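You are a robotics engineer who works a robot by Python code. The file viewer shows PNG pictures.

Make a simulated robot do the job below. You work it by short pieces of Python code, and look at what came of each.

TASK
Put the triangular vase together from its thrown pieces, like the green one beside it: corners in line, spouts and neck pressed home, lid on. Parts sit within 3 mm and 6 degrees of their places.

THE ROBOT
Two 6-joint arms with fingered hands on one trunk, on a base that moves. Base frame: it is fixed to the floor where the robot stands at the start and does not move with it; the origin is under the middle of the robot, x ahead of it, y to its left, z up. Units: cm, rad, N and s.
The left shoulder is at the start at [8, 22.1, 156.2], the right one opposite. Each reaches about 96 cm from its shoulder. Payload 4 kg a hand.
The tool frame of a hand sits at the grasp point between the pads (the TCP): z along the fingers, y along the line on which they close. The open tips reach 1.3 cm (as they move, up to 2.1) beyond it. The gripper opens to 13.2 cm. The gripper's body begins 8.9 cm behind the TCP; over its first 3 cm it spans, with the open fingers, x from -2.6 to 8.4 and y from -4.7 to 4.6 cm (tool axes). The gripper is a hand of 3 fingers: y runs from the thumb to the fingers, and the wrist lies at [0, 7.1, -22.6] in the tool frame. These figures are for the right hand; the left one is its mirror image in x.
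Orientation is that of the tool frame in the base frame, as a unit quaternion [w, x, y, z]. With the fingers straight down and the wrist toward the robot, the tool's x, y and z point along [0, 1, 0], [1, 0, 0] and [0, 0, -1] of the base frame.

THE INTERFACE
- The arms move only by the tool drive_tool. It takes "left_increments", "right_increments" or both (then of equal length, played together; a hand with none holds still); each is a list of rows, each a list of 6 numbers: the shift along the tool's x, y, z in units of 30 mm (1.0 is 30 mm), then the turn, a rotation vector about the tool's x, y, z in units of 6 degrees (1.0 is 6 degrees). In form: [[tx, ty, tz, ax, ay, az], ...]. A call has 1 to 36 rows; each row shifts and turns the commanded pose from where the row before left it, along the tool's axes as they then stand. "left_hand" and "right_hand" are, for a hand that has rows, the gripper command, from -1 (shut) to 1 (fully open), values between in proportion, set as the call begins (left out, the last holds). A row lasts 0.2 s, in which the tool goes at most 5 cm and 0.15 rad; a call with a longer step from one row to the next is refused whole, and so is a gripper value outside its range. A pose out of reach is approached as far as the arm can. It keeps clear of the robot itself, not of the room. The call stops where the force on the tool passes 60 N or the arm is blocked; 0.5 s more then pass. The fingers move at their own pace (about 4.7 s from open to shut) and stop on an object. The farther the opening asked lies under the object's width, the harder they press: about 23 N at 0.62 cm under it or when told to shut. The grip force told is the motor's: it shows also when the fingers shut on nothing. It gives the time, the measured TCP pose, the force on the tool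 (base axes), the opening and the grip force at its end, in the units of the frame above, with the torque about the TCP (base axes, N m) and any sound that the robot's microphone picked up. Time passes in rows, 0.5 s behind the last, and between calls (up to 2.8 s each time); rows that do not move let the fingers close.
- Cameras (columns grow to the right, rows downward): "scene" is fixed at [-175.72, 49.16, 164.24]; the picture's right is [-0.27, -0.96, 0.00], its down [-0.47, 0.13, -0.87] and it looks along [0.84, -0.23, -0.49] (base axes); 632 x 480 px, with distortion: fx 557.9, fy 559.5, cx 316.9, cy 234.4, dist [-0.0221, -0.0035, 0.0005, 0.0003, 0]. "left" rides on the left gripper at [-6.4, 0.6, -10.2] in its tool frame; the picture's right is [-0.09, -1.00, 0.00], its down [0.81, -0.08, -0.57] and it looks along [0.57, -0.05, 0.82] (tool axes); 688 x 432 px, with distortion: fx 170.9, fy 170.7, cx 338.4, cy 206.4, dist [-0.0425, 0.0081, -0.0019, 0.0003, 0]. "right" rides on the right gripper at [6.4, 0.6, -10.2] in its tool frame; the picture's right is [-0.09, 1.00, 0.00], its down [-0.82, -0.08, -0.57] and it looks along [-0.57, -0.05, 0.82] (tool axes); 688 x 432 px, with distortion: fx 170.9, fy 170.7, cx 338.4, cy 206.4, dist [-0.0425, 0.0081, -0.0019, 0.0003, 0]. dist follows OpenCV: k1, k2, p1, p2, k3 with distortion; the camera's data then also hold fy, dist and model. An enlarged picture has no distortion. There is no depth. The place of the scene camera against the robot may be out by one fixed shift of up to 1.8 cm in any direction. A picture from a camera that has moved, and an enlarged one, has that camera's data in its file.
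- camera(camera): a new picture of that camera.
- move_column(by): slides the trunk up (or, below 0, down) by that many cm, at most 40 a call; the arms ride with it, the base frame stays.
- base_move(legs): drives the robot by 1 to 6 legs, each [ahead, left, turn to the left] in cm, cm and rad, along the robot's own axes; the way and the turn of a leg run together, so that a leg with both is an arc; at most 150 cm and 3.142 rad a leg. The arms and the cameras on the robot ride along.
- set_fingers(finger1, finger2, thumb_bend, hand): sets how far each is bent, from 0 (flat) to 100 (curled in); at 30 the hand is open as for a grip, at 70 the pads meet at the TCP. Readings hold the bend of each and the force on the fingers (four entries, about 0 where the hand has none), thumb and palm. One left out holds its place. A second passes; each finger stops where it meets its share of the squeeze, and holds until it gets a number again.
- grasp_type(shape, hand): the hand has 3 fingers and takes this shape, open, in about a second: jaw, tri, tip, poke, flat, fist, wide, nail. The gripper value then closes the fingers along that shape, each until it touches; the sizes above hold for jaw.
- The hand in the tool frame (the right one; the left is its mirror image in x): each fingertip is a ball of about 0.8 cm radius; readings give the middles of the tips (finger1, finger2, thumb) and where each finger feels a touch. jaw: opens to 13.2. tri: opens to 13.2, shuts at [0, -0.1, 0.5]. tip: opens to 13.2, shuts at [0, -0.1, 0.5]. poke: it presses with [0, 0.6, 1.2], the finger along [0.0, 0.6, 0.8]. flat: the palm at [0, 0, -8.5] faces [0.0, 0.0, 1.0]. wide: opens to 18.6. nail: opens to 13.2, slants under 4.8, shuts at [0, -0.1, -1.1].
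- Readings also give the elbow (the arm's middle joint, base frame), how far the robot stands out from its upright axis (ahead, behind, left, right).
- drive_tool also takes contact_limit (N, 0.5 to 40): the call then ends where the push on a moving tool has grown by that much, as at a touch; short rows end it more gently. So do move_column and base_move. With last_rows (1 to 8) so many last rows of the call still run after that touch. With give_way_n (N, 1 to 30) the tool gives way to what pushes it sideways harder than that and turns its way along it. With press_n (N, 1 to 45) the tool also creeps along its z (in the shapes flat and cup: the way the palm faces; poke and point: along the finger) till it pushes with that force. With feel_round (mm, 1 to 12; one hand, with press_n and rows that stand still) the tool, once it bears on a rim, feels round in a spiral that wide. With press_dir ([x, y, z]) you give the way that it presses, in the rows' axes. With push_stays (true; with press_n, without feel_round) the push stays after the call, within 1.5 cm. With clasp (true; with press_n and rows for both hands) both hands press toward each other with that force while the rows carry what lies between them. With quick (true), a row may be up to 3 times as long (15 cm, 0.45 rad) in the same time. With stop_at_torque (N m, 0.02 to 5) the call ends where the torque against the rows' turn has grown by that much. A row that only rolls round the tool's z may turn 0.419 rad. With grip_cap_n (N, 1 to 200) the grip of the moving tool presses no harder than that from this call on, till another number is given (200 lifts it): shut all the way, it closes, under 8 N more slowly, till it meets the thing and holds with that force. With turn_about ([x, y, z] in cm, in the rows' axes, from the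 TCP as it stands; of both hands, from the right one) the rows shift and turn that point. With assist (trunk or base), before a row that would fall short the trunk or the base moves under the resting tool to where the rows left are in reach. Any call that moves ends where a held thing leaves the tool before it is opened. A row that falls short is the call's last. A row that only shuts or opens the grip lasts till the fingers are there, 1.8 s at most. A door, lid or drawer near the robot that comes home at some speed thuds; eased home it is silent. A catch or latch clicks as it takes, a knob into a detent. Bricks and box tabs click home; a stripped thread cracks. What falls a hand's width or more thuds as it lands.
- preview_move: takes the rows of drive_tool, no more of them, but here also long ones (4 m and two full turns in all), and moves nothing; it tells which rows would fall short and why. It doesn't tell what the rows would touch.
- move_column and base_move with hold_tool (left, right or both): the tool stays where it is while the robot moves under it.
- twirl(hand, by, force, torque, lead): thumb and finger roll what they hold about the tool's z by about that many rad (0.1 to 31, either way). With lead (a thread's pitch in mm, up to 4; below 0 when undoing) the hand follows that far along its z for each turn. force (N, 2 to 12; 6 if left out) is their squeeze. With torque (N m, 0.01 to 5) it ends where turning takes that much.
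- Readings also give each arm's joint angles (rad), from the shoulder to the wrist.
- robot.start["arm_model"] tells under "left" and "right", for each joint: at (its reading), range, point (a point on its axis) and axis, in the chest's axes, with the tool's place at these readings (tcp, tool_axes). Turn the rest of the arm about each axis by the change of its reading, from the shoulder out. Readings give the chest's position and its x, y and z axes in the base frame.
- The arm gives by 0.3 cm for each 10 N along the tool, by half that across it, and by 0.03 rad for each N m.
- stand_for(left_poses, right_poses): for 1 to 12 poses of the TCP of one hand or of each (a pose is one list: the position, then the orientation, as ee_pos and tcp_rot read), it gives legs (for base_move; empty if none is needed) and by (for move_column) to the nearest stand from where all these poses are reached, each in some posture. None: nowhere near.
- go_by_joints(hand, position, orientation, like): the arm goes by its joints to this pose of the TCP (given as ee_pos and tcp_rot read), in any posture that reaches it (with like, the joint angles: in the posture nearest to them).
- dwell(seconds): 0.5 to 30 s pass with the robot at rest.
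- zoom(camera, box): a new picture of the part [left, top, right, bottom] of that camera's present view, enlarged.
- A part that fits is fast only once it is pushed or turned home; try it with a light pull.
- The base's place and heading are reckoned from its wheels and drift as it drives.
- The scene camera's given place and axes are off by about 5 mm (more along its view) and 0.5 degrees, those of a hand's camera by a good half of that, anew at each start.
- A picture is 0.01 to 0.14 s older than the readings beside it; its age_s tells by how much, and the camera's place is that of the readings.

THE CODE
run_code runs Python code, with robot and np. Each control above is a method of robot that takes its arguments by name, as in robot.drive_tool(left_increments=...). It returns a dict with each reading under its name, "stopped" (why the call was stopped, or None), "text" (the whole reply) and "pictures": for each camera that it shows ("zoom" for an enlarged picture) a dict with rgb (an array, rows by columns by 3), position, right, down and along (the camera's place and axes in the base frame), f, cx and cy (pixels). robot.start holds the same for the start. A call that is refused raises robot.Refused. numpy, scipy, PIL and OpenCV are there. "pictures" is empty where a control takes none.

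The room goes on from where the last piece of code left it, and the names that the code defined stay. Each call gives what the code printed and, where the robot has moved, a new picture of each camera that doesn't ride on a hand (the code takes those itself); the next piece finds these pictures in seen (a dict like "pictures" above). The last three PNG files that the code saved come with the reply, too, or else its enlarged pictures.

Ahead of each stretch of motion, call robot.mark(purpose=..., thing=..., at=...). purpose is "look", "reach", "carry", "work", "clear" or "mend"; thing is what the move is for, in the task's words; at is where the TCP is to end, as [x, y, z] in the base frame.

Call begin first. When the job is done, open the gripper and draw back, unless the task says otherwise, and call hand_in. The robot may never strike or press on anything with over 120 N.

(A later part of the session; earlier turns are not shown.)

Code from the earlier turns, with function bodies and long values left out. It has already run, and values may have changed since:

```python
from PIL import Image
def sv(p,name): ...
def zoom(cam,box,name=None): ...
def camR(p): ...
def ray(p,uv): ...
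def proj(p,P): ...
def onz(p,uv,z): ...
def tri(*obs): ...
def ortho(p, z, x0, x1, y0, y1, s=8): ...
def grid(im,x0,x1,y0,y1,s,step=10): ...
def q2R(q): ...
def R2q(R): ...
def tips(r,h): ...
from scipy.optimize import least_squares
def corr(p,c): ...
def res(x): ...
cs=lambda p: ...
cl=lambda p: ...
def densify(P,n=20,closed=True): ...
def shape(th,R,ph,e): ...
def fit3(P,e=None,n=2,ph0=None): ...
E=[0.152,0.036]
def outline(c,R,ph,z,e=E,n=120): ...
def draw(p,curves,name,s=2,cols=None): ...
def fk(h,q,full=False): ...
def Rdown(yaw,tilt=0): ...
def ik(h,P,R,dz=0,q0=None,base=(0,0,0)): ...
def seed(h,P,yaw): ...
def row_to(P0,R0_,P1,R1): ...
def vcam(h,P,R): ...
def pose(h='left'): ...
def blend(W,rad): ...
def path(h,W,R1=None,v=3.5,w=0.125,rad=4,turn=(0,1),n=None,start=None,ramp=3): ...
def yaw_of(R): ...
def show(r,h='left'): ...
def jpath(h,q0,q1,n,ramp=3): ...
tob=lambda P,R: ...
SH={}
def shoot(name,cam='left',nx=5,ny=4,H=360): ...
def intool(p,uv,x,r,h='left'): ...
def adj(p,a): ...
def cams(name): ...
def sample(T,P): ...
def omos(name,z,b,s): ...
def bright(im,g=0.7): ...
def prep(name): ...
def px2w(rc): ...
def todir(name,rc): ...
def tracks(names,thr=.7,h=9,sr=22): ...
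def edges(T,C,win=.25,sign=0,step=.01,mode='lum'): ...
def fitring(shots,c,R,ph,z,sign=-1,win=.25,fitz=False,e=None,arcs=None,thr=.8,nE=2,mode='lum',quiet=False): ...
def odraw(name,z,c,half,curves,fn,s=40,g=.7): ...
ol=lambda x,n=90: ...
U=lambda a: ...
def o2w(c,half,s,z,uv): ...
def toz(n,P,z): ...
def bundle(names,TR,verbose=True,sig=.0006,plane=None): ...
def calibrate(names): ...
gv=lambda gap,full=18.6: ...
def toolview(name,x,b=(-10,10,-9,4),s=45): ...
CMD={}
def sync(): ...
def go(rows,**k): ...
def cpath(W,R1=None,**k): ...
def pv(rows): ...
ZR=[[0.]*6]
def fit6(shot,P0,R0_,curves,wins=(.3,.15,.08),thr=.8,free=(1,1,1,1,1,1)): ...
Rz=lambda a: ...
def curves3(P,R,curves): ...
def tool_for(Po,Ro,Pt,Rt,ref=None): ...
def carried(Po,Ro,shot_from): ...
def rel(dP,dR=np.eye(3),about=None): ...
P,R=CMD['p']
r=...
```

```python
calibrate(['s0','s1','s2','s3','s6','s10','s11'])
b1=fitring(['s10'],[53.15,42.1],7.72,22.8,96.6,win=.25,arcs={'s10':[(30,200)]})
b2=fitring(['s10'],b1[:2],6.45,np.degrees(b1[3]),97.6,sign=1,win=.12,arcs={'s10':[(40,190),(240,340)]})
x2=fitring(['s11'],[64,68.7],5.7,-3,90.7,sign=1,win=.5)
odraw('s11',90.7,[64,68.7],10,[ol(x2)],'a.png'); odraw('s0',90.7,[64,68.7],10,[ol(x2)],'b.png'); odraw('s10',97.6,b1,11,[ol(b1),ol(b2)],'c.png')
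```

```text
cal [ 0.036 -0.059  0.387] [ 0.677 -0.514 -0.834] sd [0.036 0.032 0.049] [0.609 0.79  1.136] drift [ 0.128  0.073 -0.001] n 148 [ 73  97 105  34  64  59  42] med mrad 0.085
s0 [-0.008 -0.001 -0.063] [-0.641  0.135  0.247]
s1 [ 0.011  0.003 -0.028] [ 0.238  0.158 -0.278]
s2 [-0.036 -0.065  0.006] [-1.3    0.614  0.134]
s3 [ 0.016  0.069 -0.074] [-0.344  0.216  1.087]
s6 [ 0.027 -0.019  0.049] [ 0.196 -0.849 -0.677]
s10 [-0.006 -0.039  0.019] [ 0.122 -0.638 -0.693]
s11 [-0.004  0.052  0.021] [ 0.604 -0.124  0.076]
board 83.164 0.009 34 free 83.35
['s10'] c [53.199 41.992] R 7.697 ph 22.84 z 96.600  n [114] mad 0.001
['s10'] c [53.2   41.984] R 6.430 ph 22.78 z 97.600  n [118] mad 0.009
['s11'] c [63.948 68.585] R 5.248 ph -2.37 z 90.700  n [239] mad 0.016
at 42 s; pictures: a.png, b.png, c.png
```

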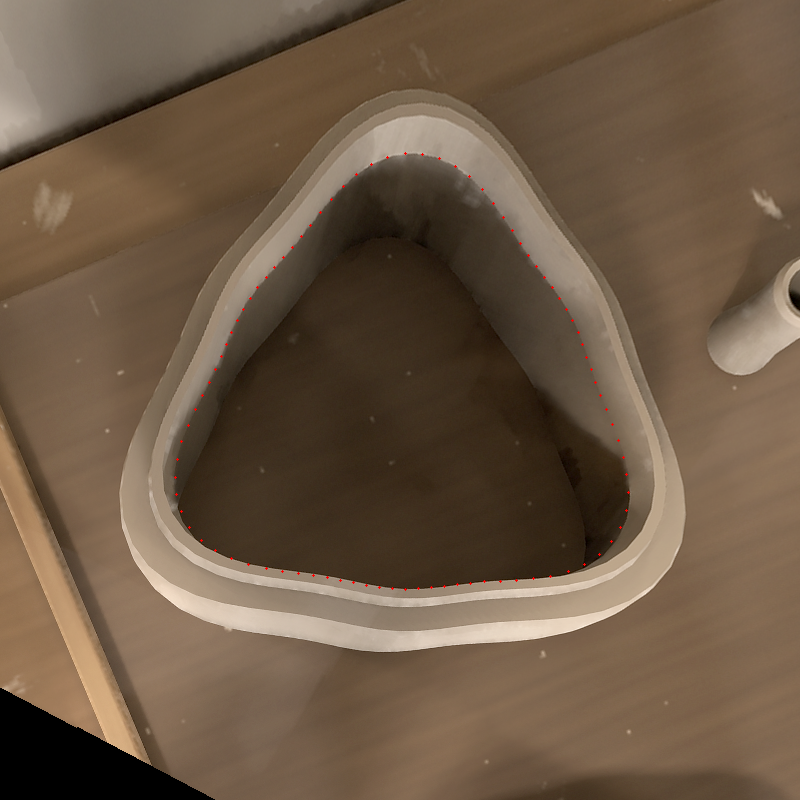

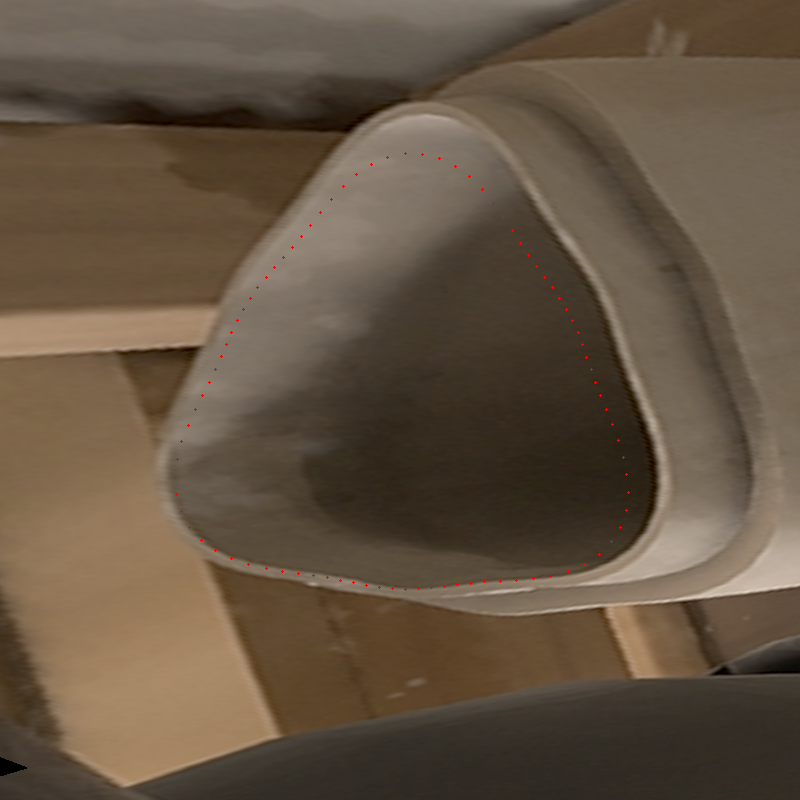

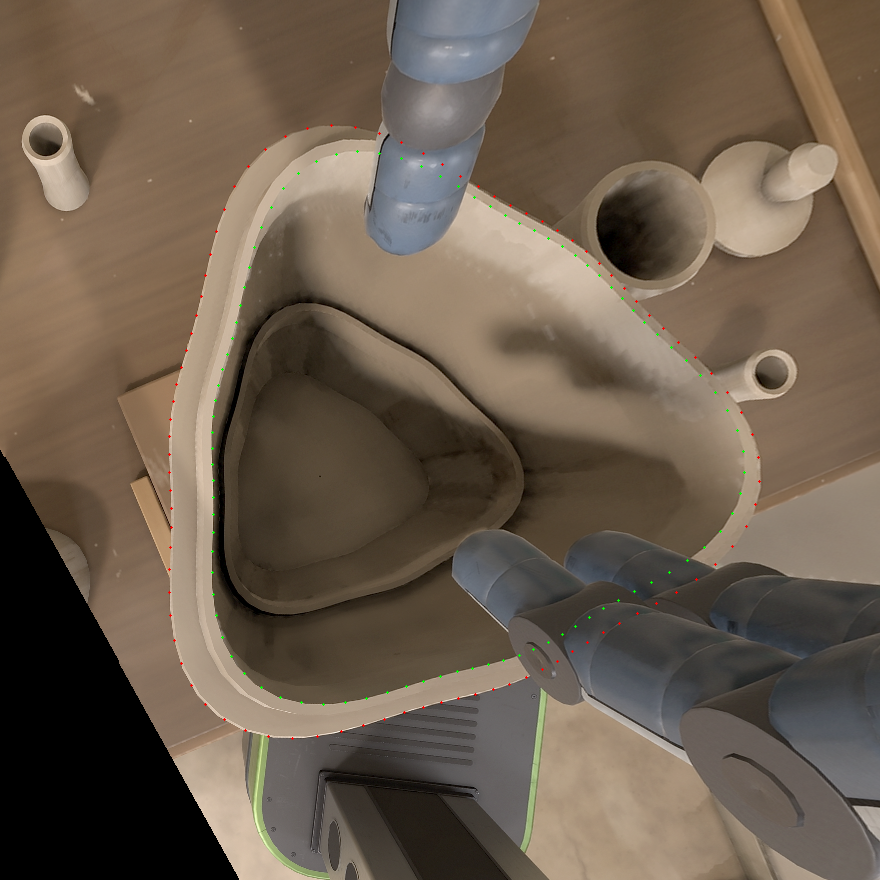

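```python
u1=fitring(['s11','s0'],[64.38,68.4],5.68,-2.4,90.7,sign=0,win=.1,fitz=True,arcs={'s0':[(190,340)]},thr=.5)
u2=fitring(['s11'],u1[:2],6.97,-2.4,u1[4]-1.0,sign=0,win=.15,thr=.5)
u3=fitring(['s11'],u1[:2],7.03,-2.4,83.16,sign=0,win=.2,arcs={'s11':[(240,90)]},thr=.3)
u4=fitring(['s11'],u1[:2],5.98,-2.4,u1[4],sign=0,win=.1,arcs={'s11':[(120,240)]},thr=.5)
odraw('s11',90.7,[64,68.7],10,[ol(u1),ol(u2),ol(u3),ol(u4)],'a.png'); odraw('s0',90.7,[64,68.7],10,[ol(u1),ol(u2)],'b.png')
```

```text
['s11', 's0'] c [64.366 68.406] R 5.706 ph -2.32 z 90.670  n [218, 100] mad 0.009
['s11'] c [64.414 68.402] R 6.940 ph -2.24 z 89.670  n [240] mad 0.009
['s11'] c [64.36 68.4 ] R 6.979 ph -2.28 z 83.160  n [140] mad 0.010
['s11'] c [64.377 68.396] R 5.980 ph -2.18 z 90.670  n [81] mad 0.000
at 42 s; pictures: a.png, b.png
```

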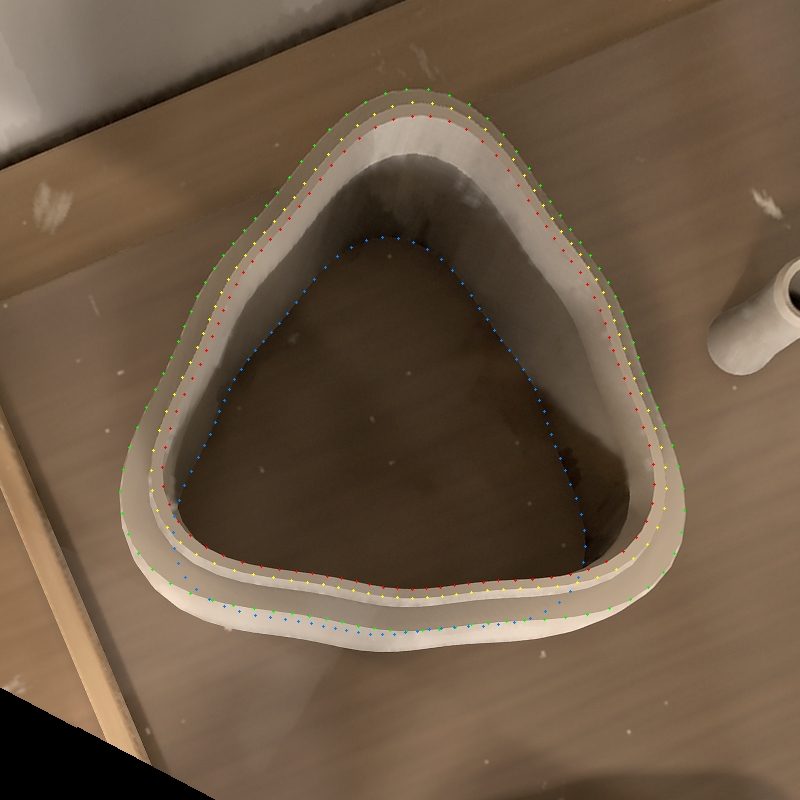

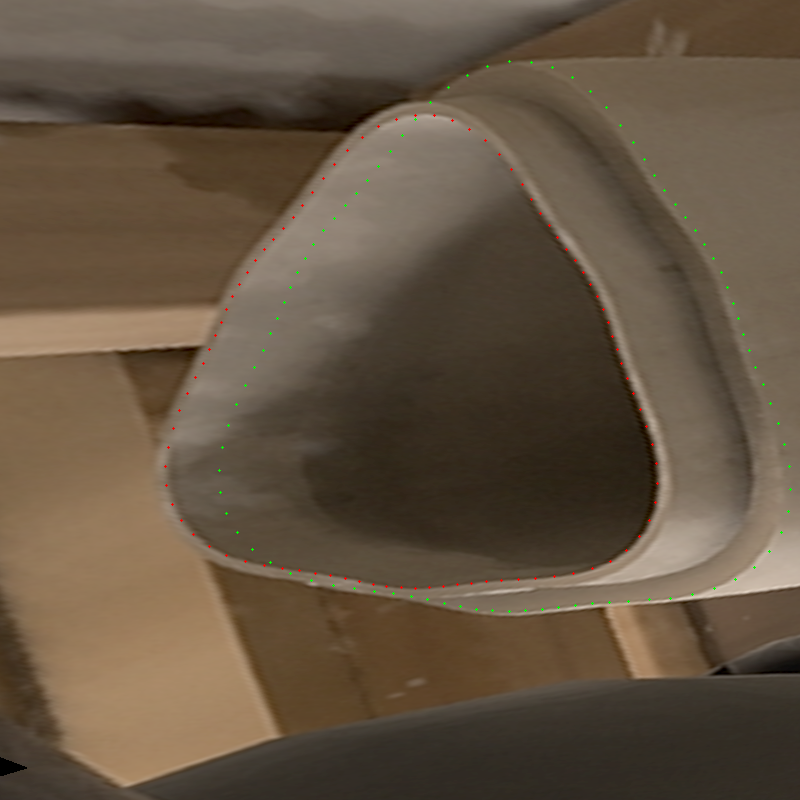

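```python
sync()
G2=np.r_[64.37,68.36,89.6]+0.95*U(-122.3)
rows=cpath([G2+[0,0,3.5],G2],Rdown(-122.3),v=1.8,turn=(0,.6),ramp=2)
if pv(rows):
    r=go(rows,left_hand=gv(16.6)); print(G2)
    r=go(ZR*4,left_hand=-1)
    shoot('s12'); sv(SH['s12']['full'],'a.png'); zoom('scene',[88,85,160,139],'b.png'); G0=zoom('left',[160,0,480,290])
```

```text
6 every row is in reach
t 44.1 stop None | pos [63.89, 67.39, 89.72] yaw -122.41 z [-0.002 -0.006 -1.   ] | F [0.1, -0.1, -0.5] T [0.06, 0.0, 0.03] | gap 16.32 grip 0.0 [0.0, 0.0, 0.1, 0.0, 0.0, 0.0]
   tips [[-1.31, 9.05, -0.59], [1.26, 9.16, -0.58], [-0.01, -9.32, -0.72]] q [0.714, 0.23, 0.0, 1.211, -0.349, -0.822, -2.574] chest [11.99, 14.83, 156.28]
    {"left joints allow a turn about the tool's z of": [0.175, -1.92]}
   meas-cmd [ 0.028 -0.167  0.12 ] [-0.006  0.002 -0.002]
[63.862 67.557 89.6  ]
t 46.7 stop None | pos [63.95, 67.4, 89.96] yaw -122.41 z [-0.    -0.008 -1.   ] | F [-0.2, -0.6, 1.8] T [-0.07, 0.08, -0.01] | gap 14.2 grip 22.8 [10.3, 9.7, 0.0, 0.1, 18.7, 0.0]
   tips [[-1.23, 7.34, 0.46], [1.21, 7.01, 0.65], [0.01, -7.98, 0.01]] q [0.716, 0.232, 0.0, 1.213, -0.346, -0.826, -2.581] chest [11.95, 14.79, 156.28]
    {'left_mean force': [-0.07, -0.23, 0.77], 'left_touch': [[-0.87, 6.79, 0.56], [0.88, 6.6, 0.47], [-0.12, -7.38, 0.01]], 'right_mean force': [0.07, -0.07, 0.1], "left joints allow a turn about the tool's z of": [0.175, -1.92]}
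   meas-cmd [ 0.088 -0.157  0.36 ] [-0.008  0.    -0.002]
at 47 s; pictures: scene, a.png, b.png
```

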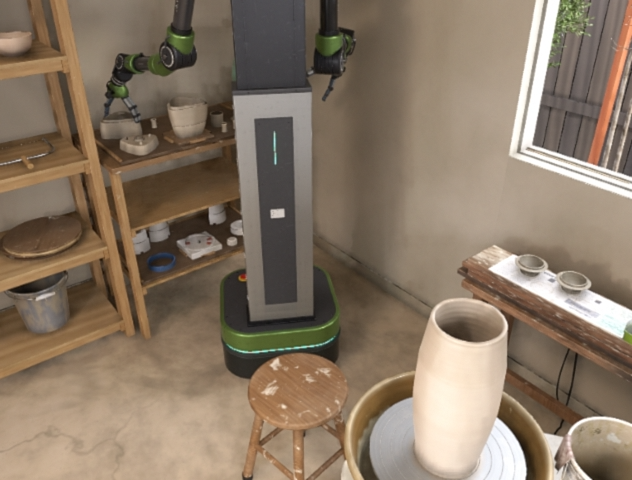

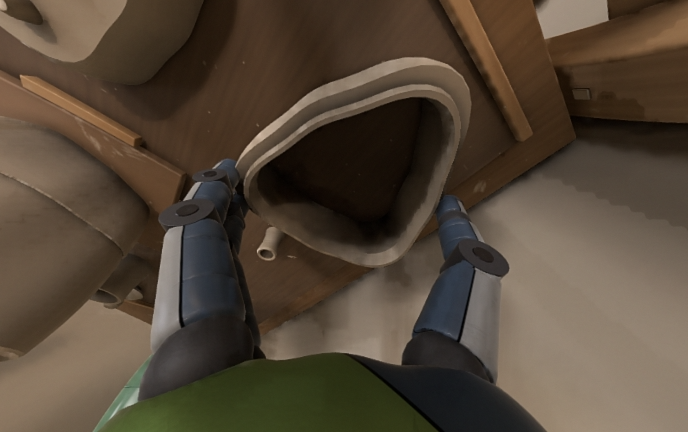

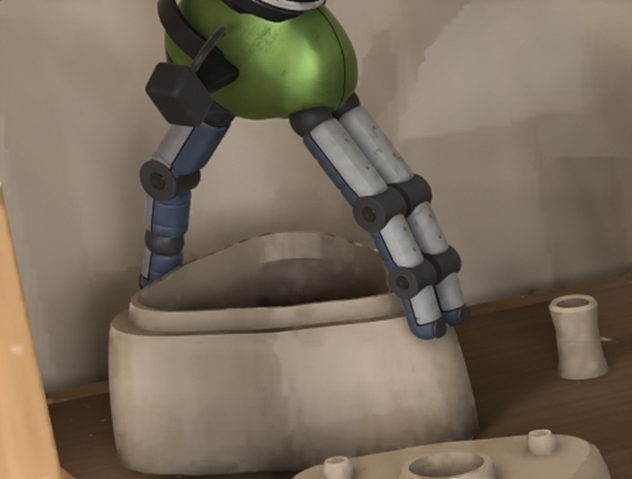

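```python
C2=[(6.98,0,0,[(270,60)]),(6.92,6.56,0,[(100,220)]),(5.706,7.51,1,[(130,230)]),(5.98,7.51,0,[(280,340),(130,230)])]
def report(shot,Po,Ro,Rr_,z):
    r=SH[shot]['r']; P=np.array(r['left_ee_pos']); R=q2R(r['left_tcp_rot'])
    print('obj in tool',R.T@(Po-P),'axis',R.T@Ro[:,2])
    for t in (tips(r,'left')-Po)@Ro: print('  tip: z over edge %.2f, out %.2f, ang %.1f'%(t[2]-z,np.hypot(*t[:2])-shape(np.arctan2(t[1],t[0]),Rr_,0,E),np.degrees(np.arctan2(t[1],t[0]))))
Po,Ro=fit6('s12',[64.37,68.4,83.16],Rz(-2.3),C2,wins=(.25,.2),free=(1,1,1,0,0,1),thr=.4)
Po,Ro=fit6('s12',Po,Ro,C2,wins=(.15,.1,.08),thr=.4); report('s12',Po,Ro,6.92,6.56)
odraw('s12',Po[2]+7,Po,10,curves3(Po,Ro,C2),'a.png'); zoom('left',[410,170,490,240],'b.png'); zoom('left',[195,145,275,215],'c.png');
```

```text
s12 P [64.301 68.485 83.033] ph -2.35 axis [0. 0. 1.] n [101, 80, 67, 107] mad [0.009, 0.021, 0.01, 0.201]
s12 P [64.294 68.486 83.039] ph -2.37 axis [0.001 0.001 1.   ] n [101, 80, 67, 107] mad [0.01, 0.021, 0.011, 0.0]
obj in tool [-0.32  -1.15   6.912] axis [ 0.004  0.006 -1.   ]
  tip: z over edge -0.06, out 0.40, ang -126.4
  tip: z over edge -0.24, out 0.34, ang -109.5
  tip: z over edge 0.30, out 0.72, ang 57.4
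at 47 s; pictures: a.png, b.png, c.png
```

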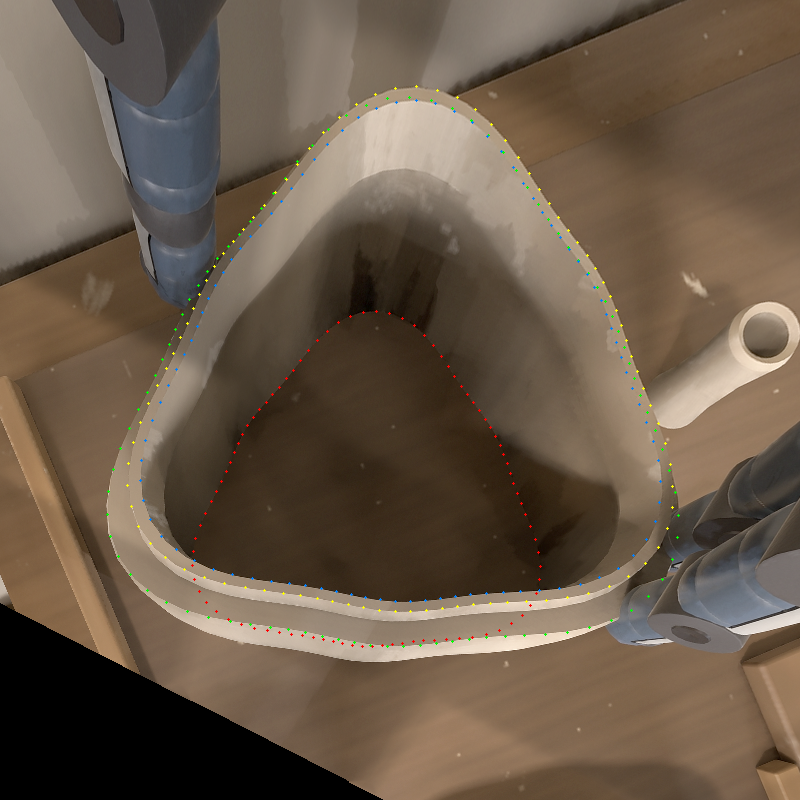

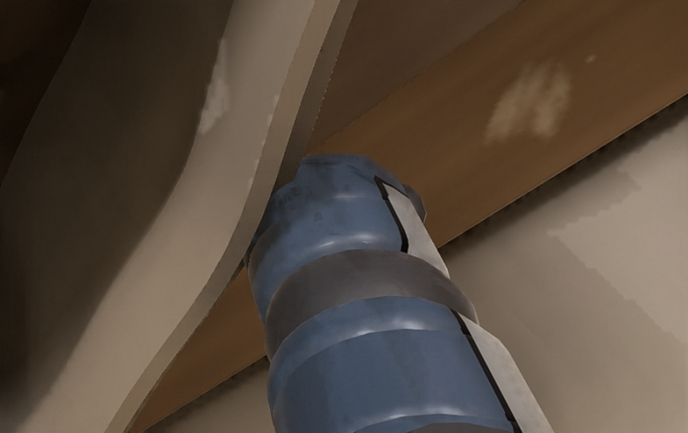

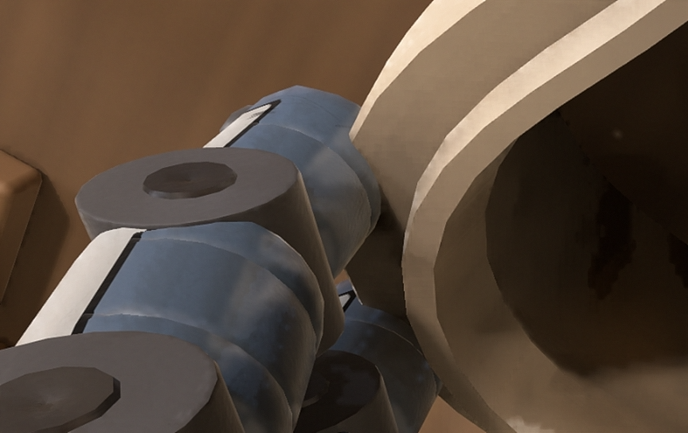

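```python
P,R=CMD['p']; Pn=P+R@np.array([-.27,-.62,.52])
r=go(ZR+cpath([Pn],n=2,ramp=1),left_hand=gv(15.4))
r=go(ZR*4,left_hand=-1)
shoot('s13')
Po,Ro=fit6('s13',[64.3,68.48,83.08],Rz(-2.3),C2,wins=(.2,.15),free=(1,1,1,0,0,1),thr=.4)
Po,Ro=fit6('s13',Po,Ro,C2,wins=(.15,.1,.08),thr=.4); report('s13',Po,Ro,6.92,6.56)
sv(SH['s13']['full'],'a.png'); G0=zoom('left',[160,0,480,290])
```

```text
t 49.0 stop None | pos [63.97, 68.1, 89.22] yaw -122.27 z [ 0.001 -0.004 -1.   ] | F [0.0, -0.4, -0.4] T [0.01, 0.0, -0.01] | gap 15.3 grip 0.0 [0.1, 0.0, 0.1, 0.0, 0.0, 0.0]
   tips [[-1.23, 8.51, -0.11], [1.19, 8.44, -0.08], [0.0, -8.65, -0.13]] q [0.726, 0.251, 0.0, 1.169, -0.347, -0.798, -2.58] chest [11.98, 14.83, 156.28]
    {"left joints allow a turn about the tool's z of": [0.175, -1.745]}
   meas-cmd [ 0.005 -0.125  0.14 ] [-0.004 -0.001  0.001]
t 50.8 stop None | pos [63.94, 68.13, 89.41] yaw -122.16 z [-0.003 -0.01  -1.   ] | F [0.5, 1.7, 3.3] T [-0.1, 0.08, 0.05] | gap 13.53 grip 23.2 [12.0, 11.7, 0.0, 0.1, 25.0, 0.0]
   tips [[-1.19, 7.92, 0.38], [1.2, 8.0, 0.24], [0.0, -7.51, 0.28]] q [0.726, 0.253, 0.0, 1.173, -0.346, -0.803, -2.581] chest [11.96, 14.83, 156.28]
    {'left_mean force': [0.32, 0.94, 1.52], 'left_touch': [[-0.83, 7.27, 0.03], [0.92, 7.52, -0.07], [0.14, -6.73, -0.39]], 'right_mean force': [0.01, 0.06, -0.1], "left joints allow a turn about the tool's z of": [0.175, -1.745]}
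   meas-cmd [-0.025 -0.095  0.33 ] [-0.01   0.003  0.002]
s13 P [64.51  68.589 83.009] ph -2.33 axis [0. 0. 1.] n [99, 80, 67, 107] mad [0.012, 0.022, 0.011, 0.005]
s13 P [64.515 68.591 83.008] ph -2.38 axis [-0.001  0.004  1.   ] n [100, 80, 67, 107] mad [0.01, 0.022, 0.01, 0.001]
obj in tool [ 0.224 -0.758  6.396] axis [ 0.     0.007 -1.   ]
  tip: z over edge -0.49, out 0.76, ang -129.1
  tip: z over edge -0.34, out 0.67, ang -113.4
  tip: z over edge -0.49, out 0.64, ang 62.1
at 51 s; pictures: scene, a.png
```

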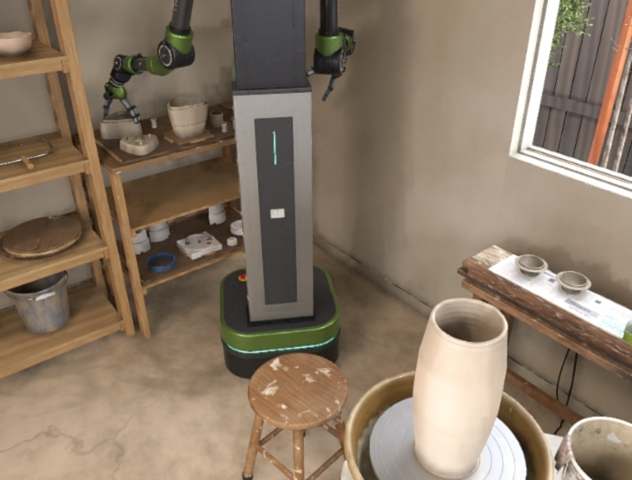

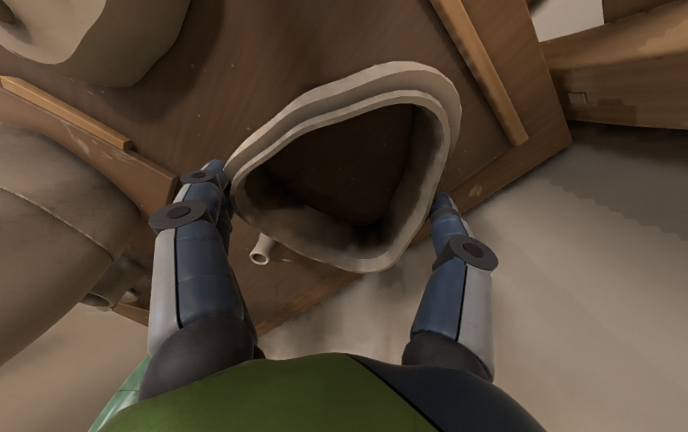

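```python
robot.mark(purpose='carry',thing='upper ring onto the belly ring',at=[53.1,41.3,103.0])
P,R=CMD['p']
r=go(cpath([P+[0,0,1.2]],v=.5,ramp=2)+ZR*2)
shoot('s14'); Pg,Rg=carried(Po,Ro,'s13')
Po,Ro=fit6('s14',Pg,Rg,C2,wins=(.2,.15,.1,.08),thr=.4); report('s14',Po,Ro,6.92,6.56)
G1p=zoom('left',[160,0,480,290])
Image.fromarray(bright(np.dstack([G0['rgb'][...,1],G1p['rgb'][...,1],G1p['rgb'][...,1]]))).save('a.png')
```

```text
t 52.3 stop None | pos [63.89, 68.07, 90.2] yaw -122.27 z [-0.003 -0.01  -1.   ] | F [-0.2, -0.1, -5.3] T [0.0, 0.01, 0.02] | gap 13.51 grip 23.1 [12.4, 12.1, 0.1, 0.0, 24.2, 0.0]
   tips [[-1.19, 7.92, 0.38], [1.2, 8.0, 0.24], [0.0, -7.51, 0.28]] q [0.726, 0.241, 0.0, 1.218, -0.335, -0.833, -2.597] chest [12.07, 14.77, 156.15]
    {'left_mean force': [0.04, -0.13, -4.69], 'left_touch': [[-0.94, 7.38, 0.03], [0.84, 7.43, -0.06], [0.06, -6.73, -0.41]], 'right_mean force': [-0.21, 0.26, -0.17], "left joints allow a turn about the tool's z of": [0.175, -1.92]}
   meas-cmd [-0.075 -0.155 -0.08 ] [-0.01   0.003  0.001]
s14 P [64.418 68.47  83.96 ] ph -2.48 axis [-0.    -0.001  1.   ] n [101, 80, 67, 107] mad [0.01, 0.021, 0.01, 0.0]
obj in tool [ 0.216 -0.68   6.234] axis [ 0.003  0.01  -1.   ]
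  tip: z over edge -0.62, out 0.67, ang -129.2
  tip: z over edge -0.47, out 0.58, ang -113.4
  tip: z over edge -0.68, out 0.74, ang 62.2
at 52 s; pictures: scene, a.png
```

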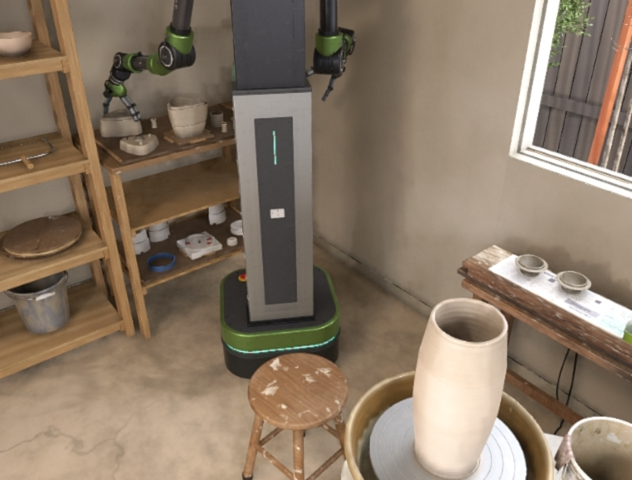

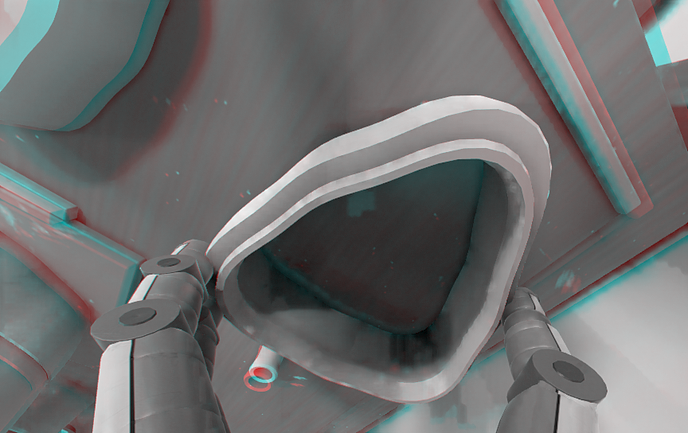

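```python
M=np.array([q2R(s['r']['left_tcp_rot']).T@(s['full']['position']-s['r']['left_ee_pos']) for s in SH.values()]); print(np.median(M,0),M.std(0))
V=np.array([53.18,42.02]); VPH=22.82
Ph,Rh=tool_for(Po,Ro,np.r_[V,98.75],Rz(VPH)); print(Ph,yaw_of(Rh))
sync(); P,R=CMD['p']
rows=cpath([np.r_[P[:2]+[-1,-2.5],Ph[2]+1.6],np.r_[Ph[:2],Ph[2]+1.4],Ph],Rh,v=2.5,rad=[7,3],turn=(.2,.9),ramp=4)
if pv(rows):
    r=go(rows+ZR)
    shoot('s15'); sv(SH['s15']['full'],'a.png'); zoom('scene',[140,60,240,136],'b.png')
    Pg,Rg=carried(Po,Ro,'s14')
    Po2,Ro2=fit6('s15',Pg,Rg,C2,wins=(.2,.15,.1,.08),thr=.4); report('s15',Po2,Ro2,6.92,6.56)
    odraw('s15',97.6,V,11,[outline(V,6.44,np.radians(VPH),97.6)]+curves3(Po2,Ro2,C2[:3]),'c.png',s=40,g=.55)
```

```text
[ -6.332   0.514 -10.135] [0.072 0.08  0.081]
[ 52.872  41.436 104.99 ] -96.96462126701927
21 every row is in reach
t 56.9 stop None | pos [53.2, 41.37, 105.09] yaw -96.77 z [ 0.008 -0.008 -1.   ] | F [0.6, 0.1, -4.2] T [0.0, 0.02, 0.03] | gap 13.41 grip 22.8 [12.1, 12.6, 0.1, 0.0, 24.3, 0.1]
   tips [[-1.19, 7.92, 0.38], [1.2, 8.0, 0.24], [0.04, -7.48, 0.48]] q [0.072, -0.188, 0.0, 2.138, -0.714, -1.81, -1.868] chest [11.95, 14.74, 156.23]
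    {'left_touch': [[-0.9, 7.45, -0.11], [0.93, 7.5, -0.2], [0.1, -6.67, -0.4]], "left joints allow a turn about the tool's z of": [1.047, -0.175]}
   meas-cmd [ 0.328 -0.066  0.1  ] [ 0.002 -0.006  0.003]
s15 P [53.398 41.723 98.67 ] ph 23.17 axis [ 0.001 -0.001  1.   ] n [101, 80, 64, 105] mad [0.001, 0.02, 0.01, 0.002]
obj in tool [ 0.101 -0.422  6.418] axis [ 0.009  0.008 -1.   ]
  tip: z over edge -0.46, out 0.41, ang -129.2
  tip: z over edge -0.30, out 0.36, ang -112.8
  tip: z over edge -0.68, out 0.95, ang 61.0
at 57 s; pictures: scene, a.png, b.png, c.png
```

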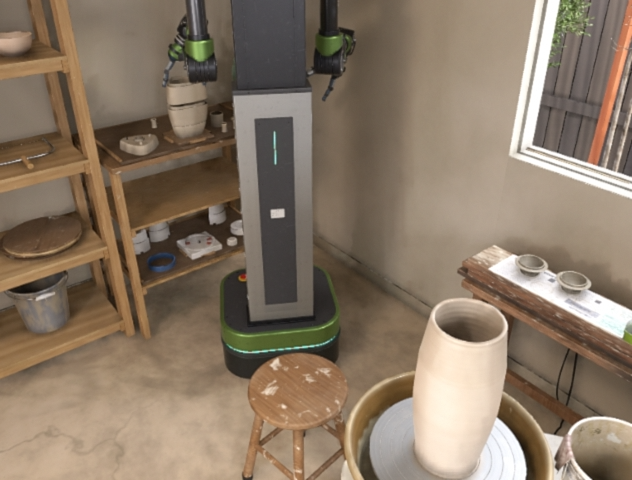

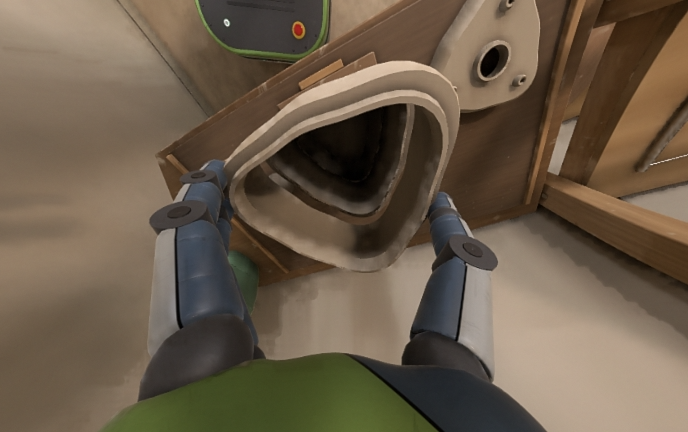

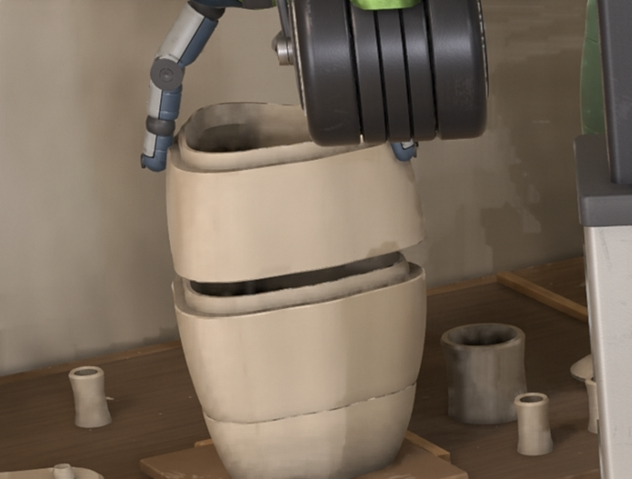

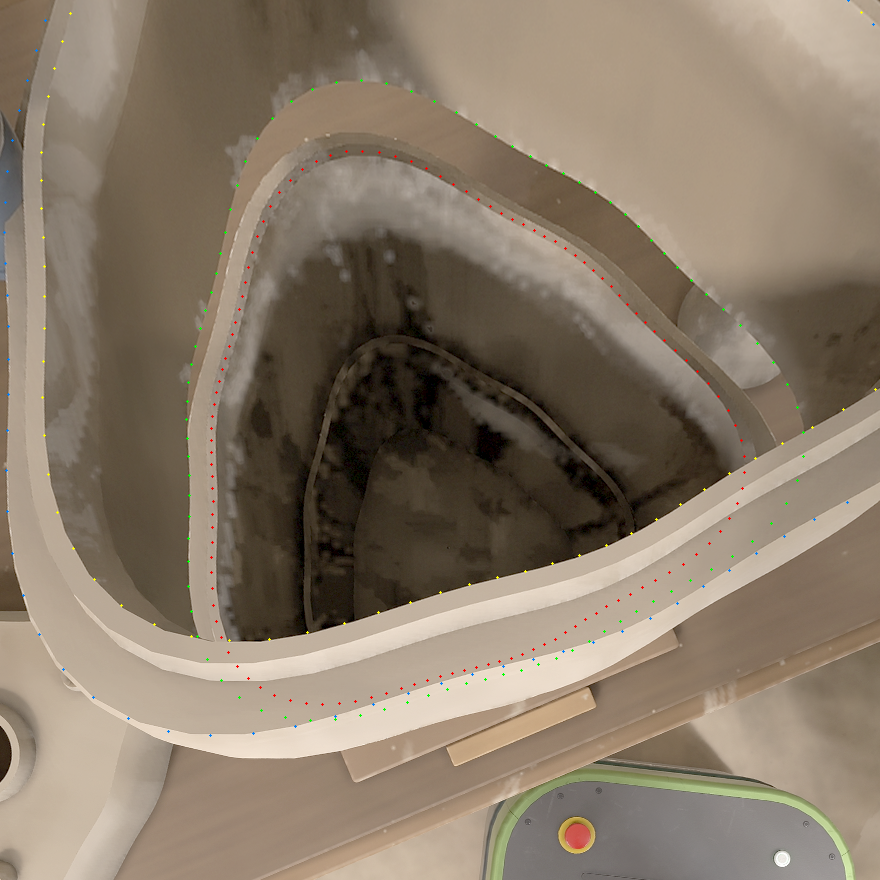

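```python
Pf,Rf=fit6('s15',np.r_[V-[.1,.08],97.6],Rz(VPH),[(6.445,0,-1,[(260,350)]),(6.445,0,1,[(60,110)])],wins=(.12,.08),free=(1,1,1,0,0,1),thr=.4)
Pf2,Rf2=fit6('s15',np.r_[V-[.1,.08],97.6],Rz(VPH),[(6.445,0,0,[(260,110)])],wins=(.12,.08),free=(1,1,1,0,0,1),thr=.4)
odraw('s15',97.6,V,9,curves3(Pf,Rf,[(6.445,0)])+curves3(Po2,Ro2,C2[:1]),'c.png',s=50,g=.55)
print(Pf-Po2)
```

```text
s15 P [53.179 41.959 97.446] ph 22.93 axis [0. 0. 1.] n [60, 34] mad [0.002, 0.001]
s15 P [53.179 41.959 97.445] ph 22.89 axis [0. 0. 1.] n [140] mad [0.001]
[-0.219  0.236 -1.224]
at 57 s; pictures: c.png
```

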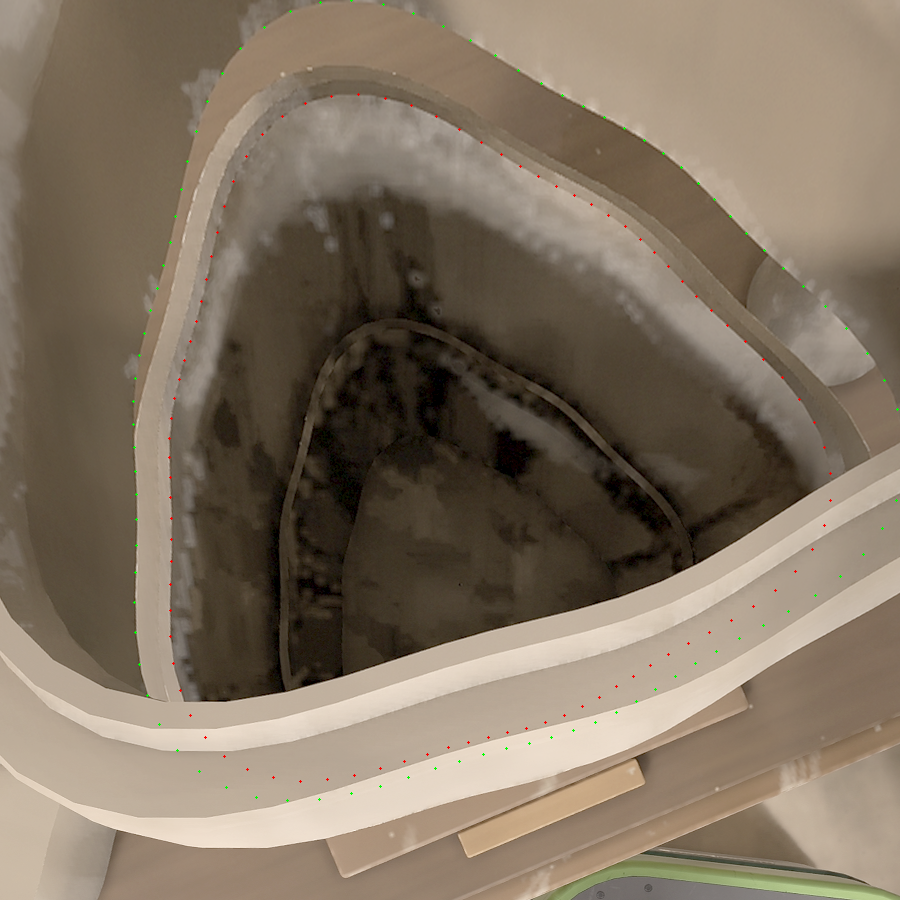

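```python
P1,R1=rel([-.22,.24,-.7],Rz(-.26),Po2)
rows=cpath([P1],R1,n=2,ramp=1)
rows+=path('left',[P1+[0,0,-1.85]],start=(P1,R1),v=.3,ramp=1)[0]
r=go(rows,contact_limit=9)
zoom('scene',[140,60,240,136],'b.png'); zoom('right',[405,60,525,155],'c.png'); sv(robot.camera(camera='left')['pictures']['left'],'a.png')
```

```text
t 59.4 stop stopped in row 9 (left hand): the force on the tool changed by as much as was asked; the commanded pose now lies on the row's line, as far along as the tool got | pos [52.93, 41.59, 103.06] yaw -96.77 z [ 0.006 -0.008 -1.   ] | F [0.2, -0.1, -2.2] T [-0.02, 0.01, 0.0] | gap 13.41 grip 22.7 [12.1, 12.8, 0.0, 0.0, 24.3, 0.1]
   tips [[-1.16, 7.96, 0.32], [1.2, 8.0, 0.24], [0.04, -7.48, 0.48]] q [0.082, -0.208, 0.0, 2.094, -0.702, -1.756, -1.833] chest [11.96, 14.72, 156.22]
    {'left_touch': [[-0.91, 7.38, -0.11], [0.85, 7.45, -0.16], [0.05, -6.6, -0.46]], "left joints allow a turn about the tool's z of": [1.047, -0.349], 'stopped in row 9 (left hand)': "the force on the tool changed by as much as was asked; the commanded pose now lies on the row's line, as far along as the tool got"}
   meas-cmd [ 0.279 -0.087  0.62 ] [ 0.002 -0.004  0.008]
at 59 s; pictures: scene, b.png, c.png, a.png
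```

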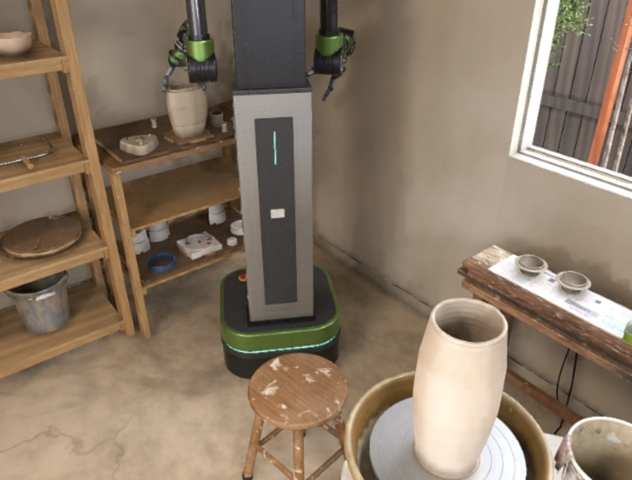

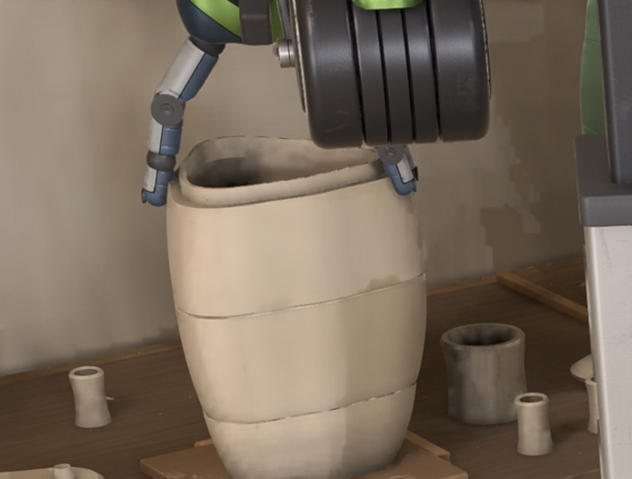

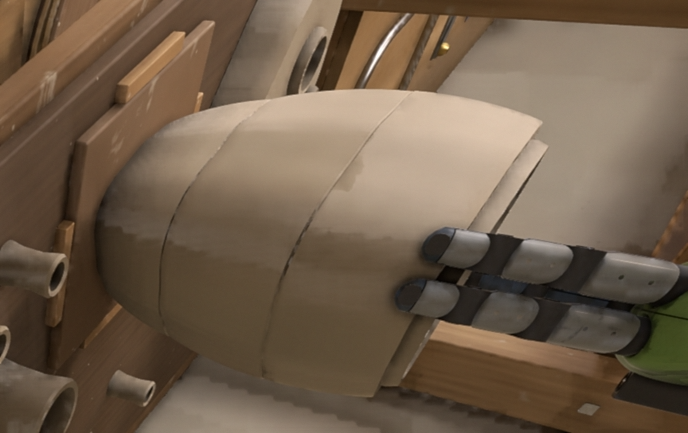

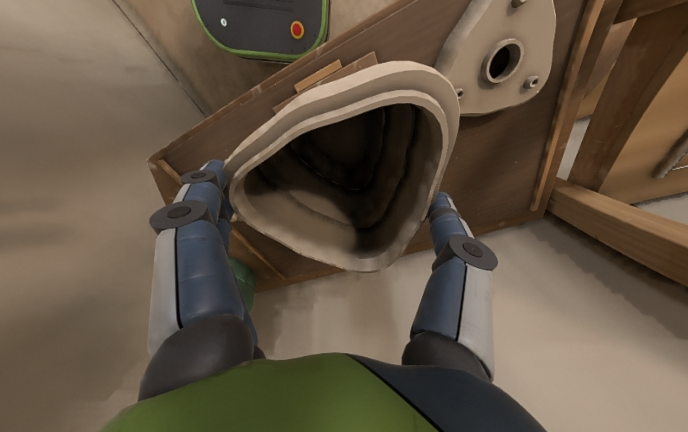

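```python
shoot('s16')
calibrate(['s0','s1','s2','s3','s6','s10','s11','s13','s16'])
odraw('s16',86.5,[44.6,61.3],10,[outline([44.6,61.3],6.2,np.radians(68),86.5)],'a.png'); odraw('s11',86.5,[44.6,61.3],10,[outline([44.6,61.3],6.2,np.radians(68),86.5)],'b.png')
```

```text
cal [ 0.017 -0.043  0.345] [ 0.837 -1.168  0.09 ] sd [0.034 0.031 0.045] [0.544 0.683 0.931] drift [ 0.093  0.042 -0.001] n 175 [70 94 98 33 59 57 65 35 42] med mrad 0.089
s0 [-0.013 -0.014 -0.071] [-1.077  0.063  0.222]
s1 [ 0.015  0.015 -0.032] [ 0.294 -0.061 -0.169]
s2 [-0.033 -0.08   0.006] [-1.309  0.526  0.17 ]
s3 [ 0.022  0.055 -0.094] [-0.433  0.156  1.088]
s6 [ 0.032 -0.032  0.036] [ 0.111 -0.979 -0.653]
s10 [-0.025 -0.024  0.024] [ 0.042 -0.679 -0.449]
s11 [0.007 0.112 0.011] [ 0.594 -0.262  0.327]
s13 [-0.072 -0.043  0.103] [-0.181  0.426  0.198]
s16 [ 0.067  0.011 -0.037] [ 0.181 -0.001 -1.197]
board 83.155 0.007 46 free 83.28
at 59 s; pictures: a.png, b.png
```

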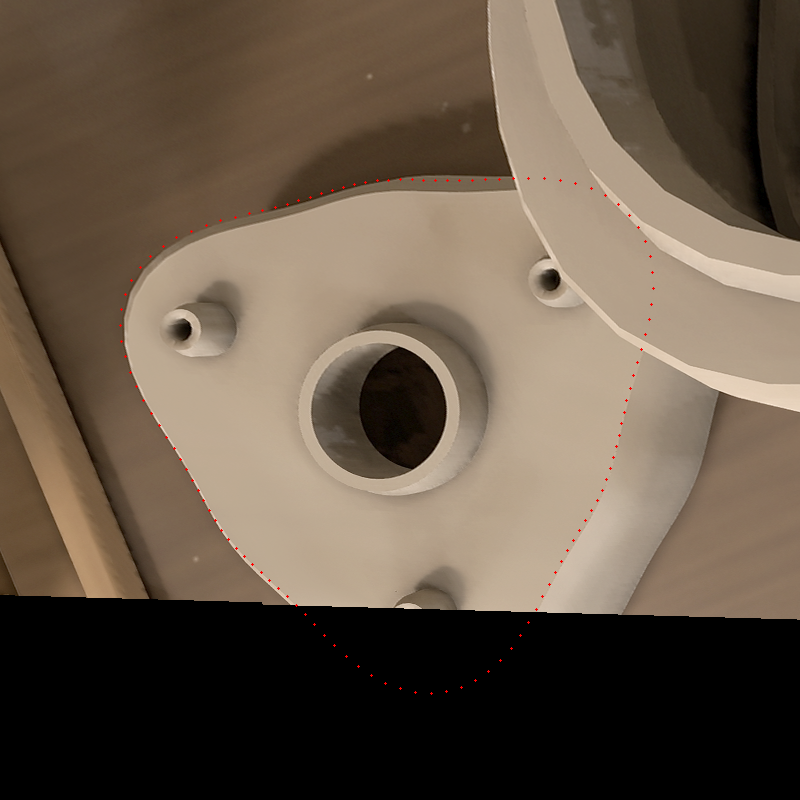

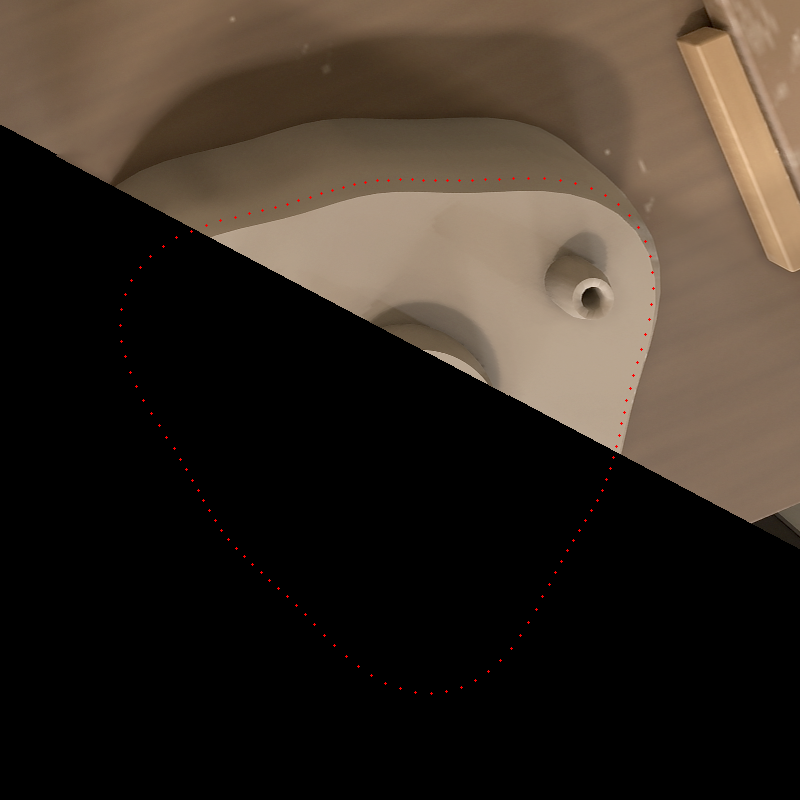

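```python
def circle(c,r,z,n=60):
    th=np.linspace(0,2*np.pi,n,endpoint=False); return np.c_[c[0]+r*np.cos(th),c[1]+r*np.sin(th),np.full(n,z)]
def fitcirc(shots,c,R,z,sign=0,win=.15,fitz=False,fixR=False,arcs=None,thr=.5,quiet=False):
    x=np.r_[c[:2],R,z]; fr=np.array([1,1,not fixR,fitz],bool); th=np.arange(120)*3
    for w in (win,max(win/2,.06),.05):
        obs=[]
        for n in shots:
            T=cams(n); P,sg=edges(T,circle(x,x[2],x[3],120),w,sign,step=.006); m=sg>thr
            if arcs and n in arcs: m&=np.any([((th-a)%360)<=((b-a)%360) for a,b in arcs[n]],0)
            obs.append((T[0]['position'],P[m]))
        def f(yy):
            y=x.copy(); y[fr]=yy
            return np.concatenate([np.hypot(*((o+(P-o)*((y[3]-o[2])/(P[:,2:]-o[2])))[:,:2]-y[:2]).T)-y[2] for o,P in obs])
        s=least_squares(f,x[fr],loss='cauchy',f_scale=max(.015,w/5)); x[fr]=s.x
    if not quiet: print(shots,'c',x[:2],'r %.3f z %.3f'%(x[2],x[3]),'n',[len(o[1]) for o in obs],'mad %.3f'%np.median(abs(s.fun)))
    return x
d1=fitring(['s16','s11'],[44.45,61.3],6.05,68,86.5,sign=-1,win=.2,fitz=True,arcs={'s16':[(335,150)],'s11':[(265,40)]},thr=.5)
d0=fitring(['s16','s11'],d1[:2],6.95,np.degrees(d1[3]),83.15,sign=-1,win=.2,arcs={'s16':[(225,270)],'s11':[(320,50)]},thr=.5)
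k1=fitcirc(['s16'],d1,1.65,87.4,win=.15); k2=fitcirc(['s16','s11'],k1,1.94,87.4,sign=-1,win=.12,fitz=True)
pst=[tri((cams('s16')[0],proj(cams('s16')[0],o2w([44.6,61.3],10,40,86.5,[(549,279)]))[0]),(cams('s11')[0],proj(cams('s11')[0],o2w([44.6,61.3],10,40,86.5,[(592,298)]))[0]))[0]]
print(pst,np.hypot(*(pst[0][:2]-d1[:2])),np.degrees(np.arctan2(*(pst[0][:2]-d1[:2])[::-1])))
st=fitcirc(['s16','s11'],pst[0],.47,pst[0][2],win=.08,fitz=True)
st2=fitcirc(['s16'],d1[:2]+4.85*U(np.degrees(d1[3]))[:2],.47,st[3],win=.1)
for s_ in (st,st2): print(np.hypot(*(s_[:2]-d1[:2])),np.degrees(np.arctan2(*(s_[:2]-d1[:2])[::-1])))
cc=lambda x:circle(x,x[2],x[3])
odraw('s16',86.5,d1,9,[ol(d1),ol(d0),cc(k1),cc(k2),cc(st),cc(st2)],'a.png',s=50)
```

```text
['s16', 's11'] c [44.369 61.195] R 6.139 ph 67.73 z 86.544  n [115, 90] mad 0.002
['s16', 's11'] c [44.412 61.187] R 6.950 ph 67.83 z 83.150  n [31, 60] mad 0.000
['s16'] c [44.414 61.163] r 1.633 z 87.400 n [95] mad 0.005
numpy/_core/fromnumeric.py:3860: RuntimeWarning: Mean of empty slice.
  return _methods._mean(a, axis=axis, dtype=dtype,
numpy/_core/_methods.py:144: RuntimeWarning: invalid value encountered in scalar divide
  ret = ret.dtype.type(ret / rcount)
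['s16', 's11'] c [46.612 41.902] r 0.000 z 112.867 n [0, 0] mad nan
[array([47.593, 57.08 , 87.333])] 5.227691474153756 -51.9218212237784
['s16', 's11'] c [47.598 57.082] r 0.495 z 87.356 n [120, 120] mad 0.006
['s16'] c [46.146 65.687] r 0.439 z 87.356 n [114] mad 0.022
5.228937586947935 -51.87219265194492
4.830638224241014 68.42177555469105
at 59 s; pictures: a.png
```

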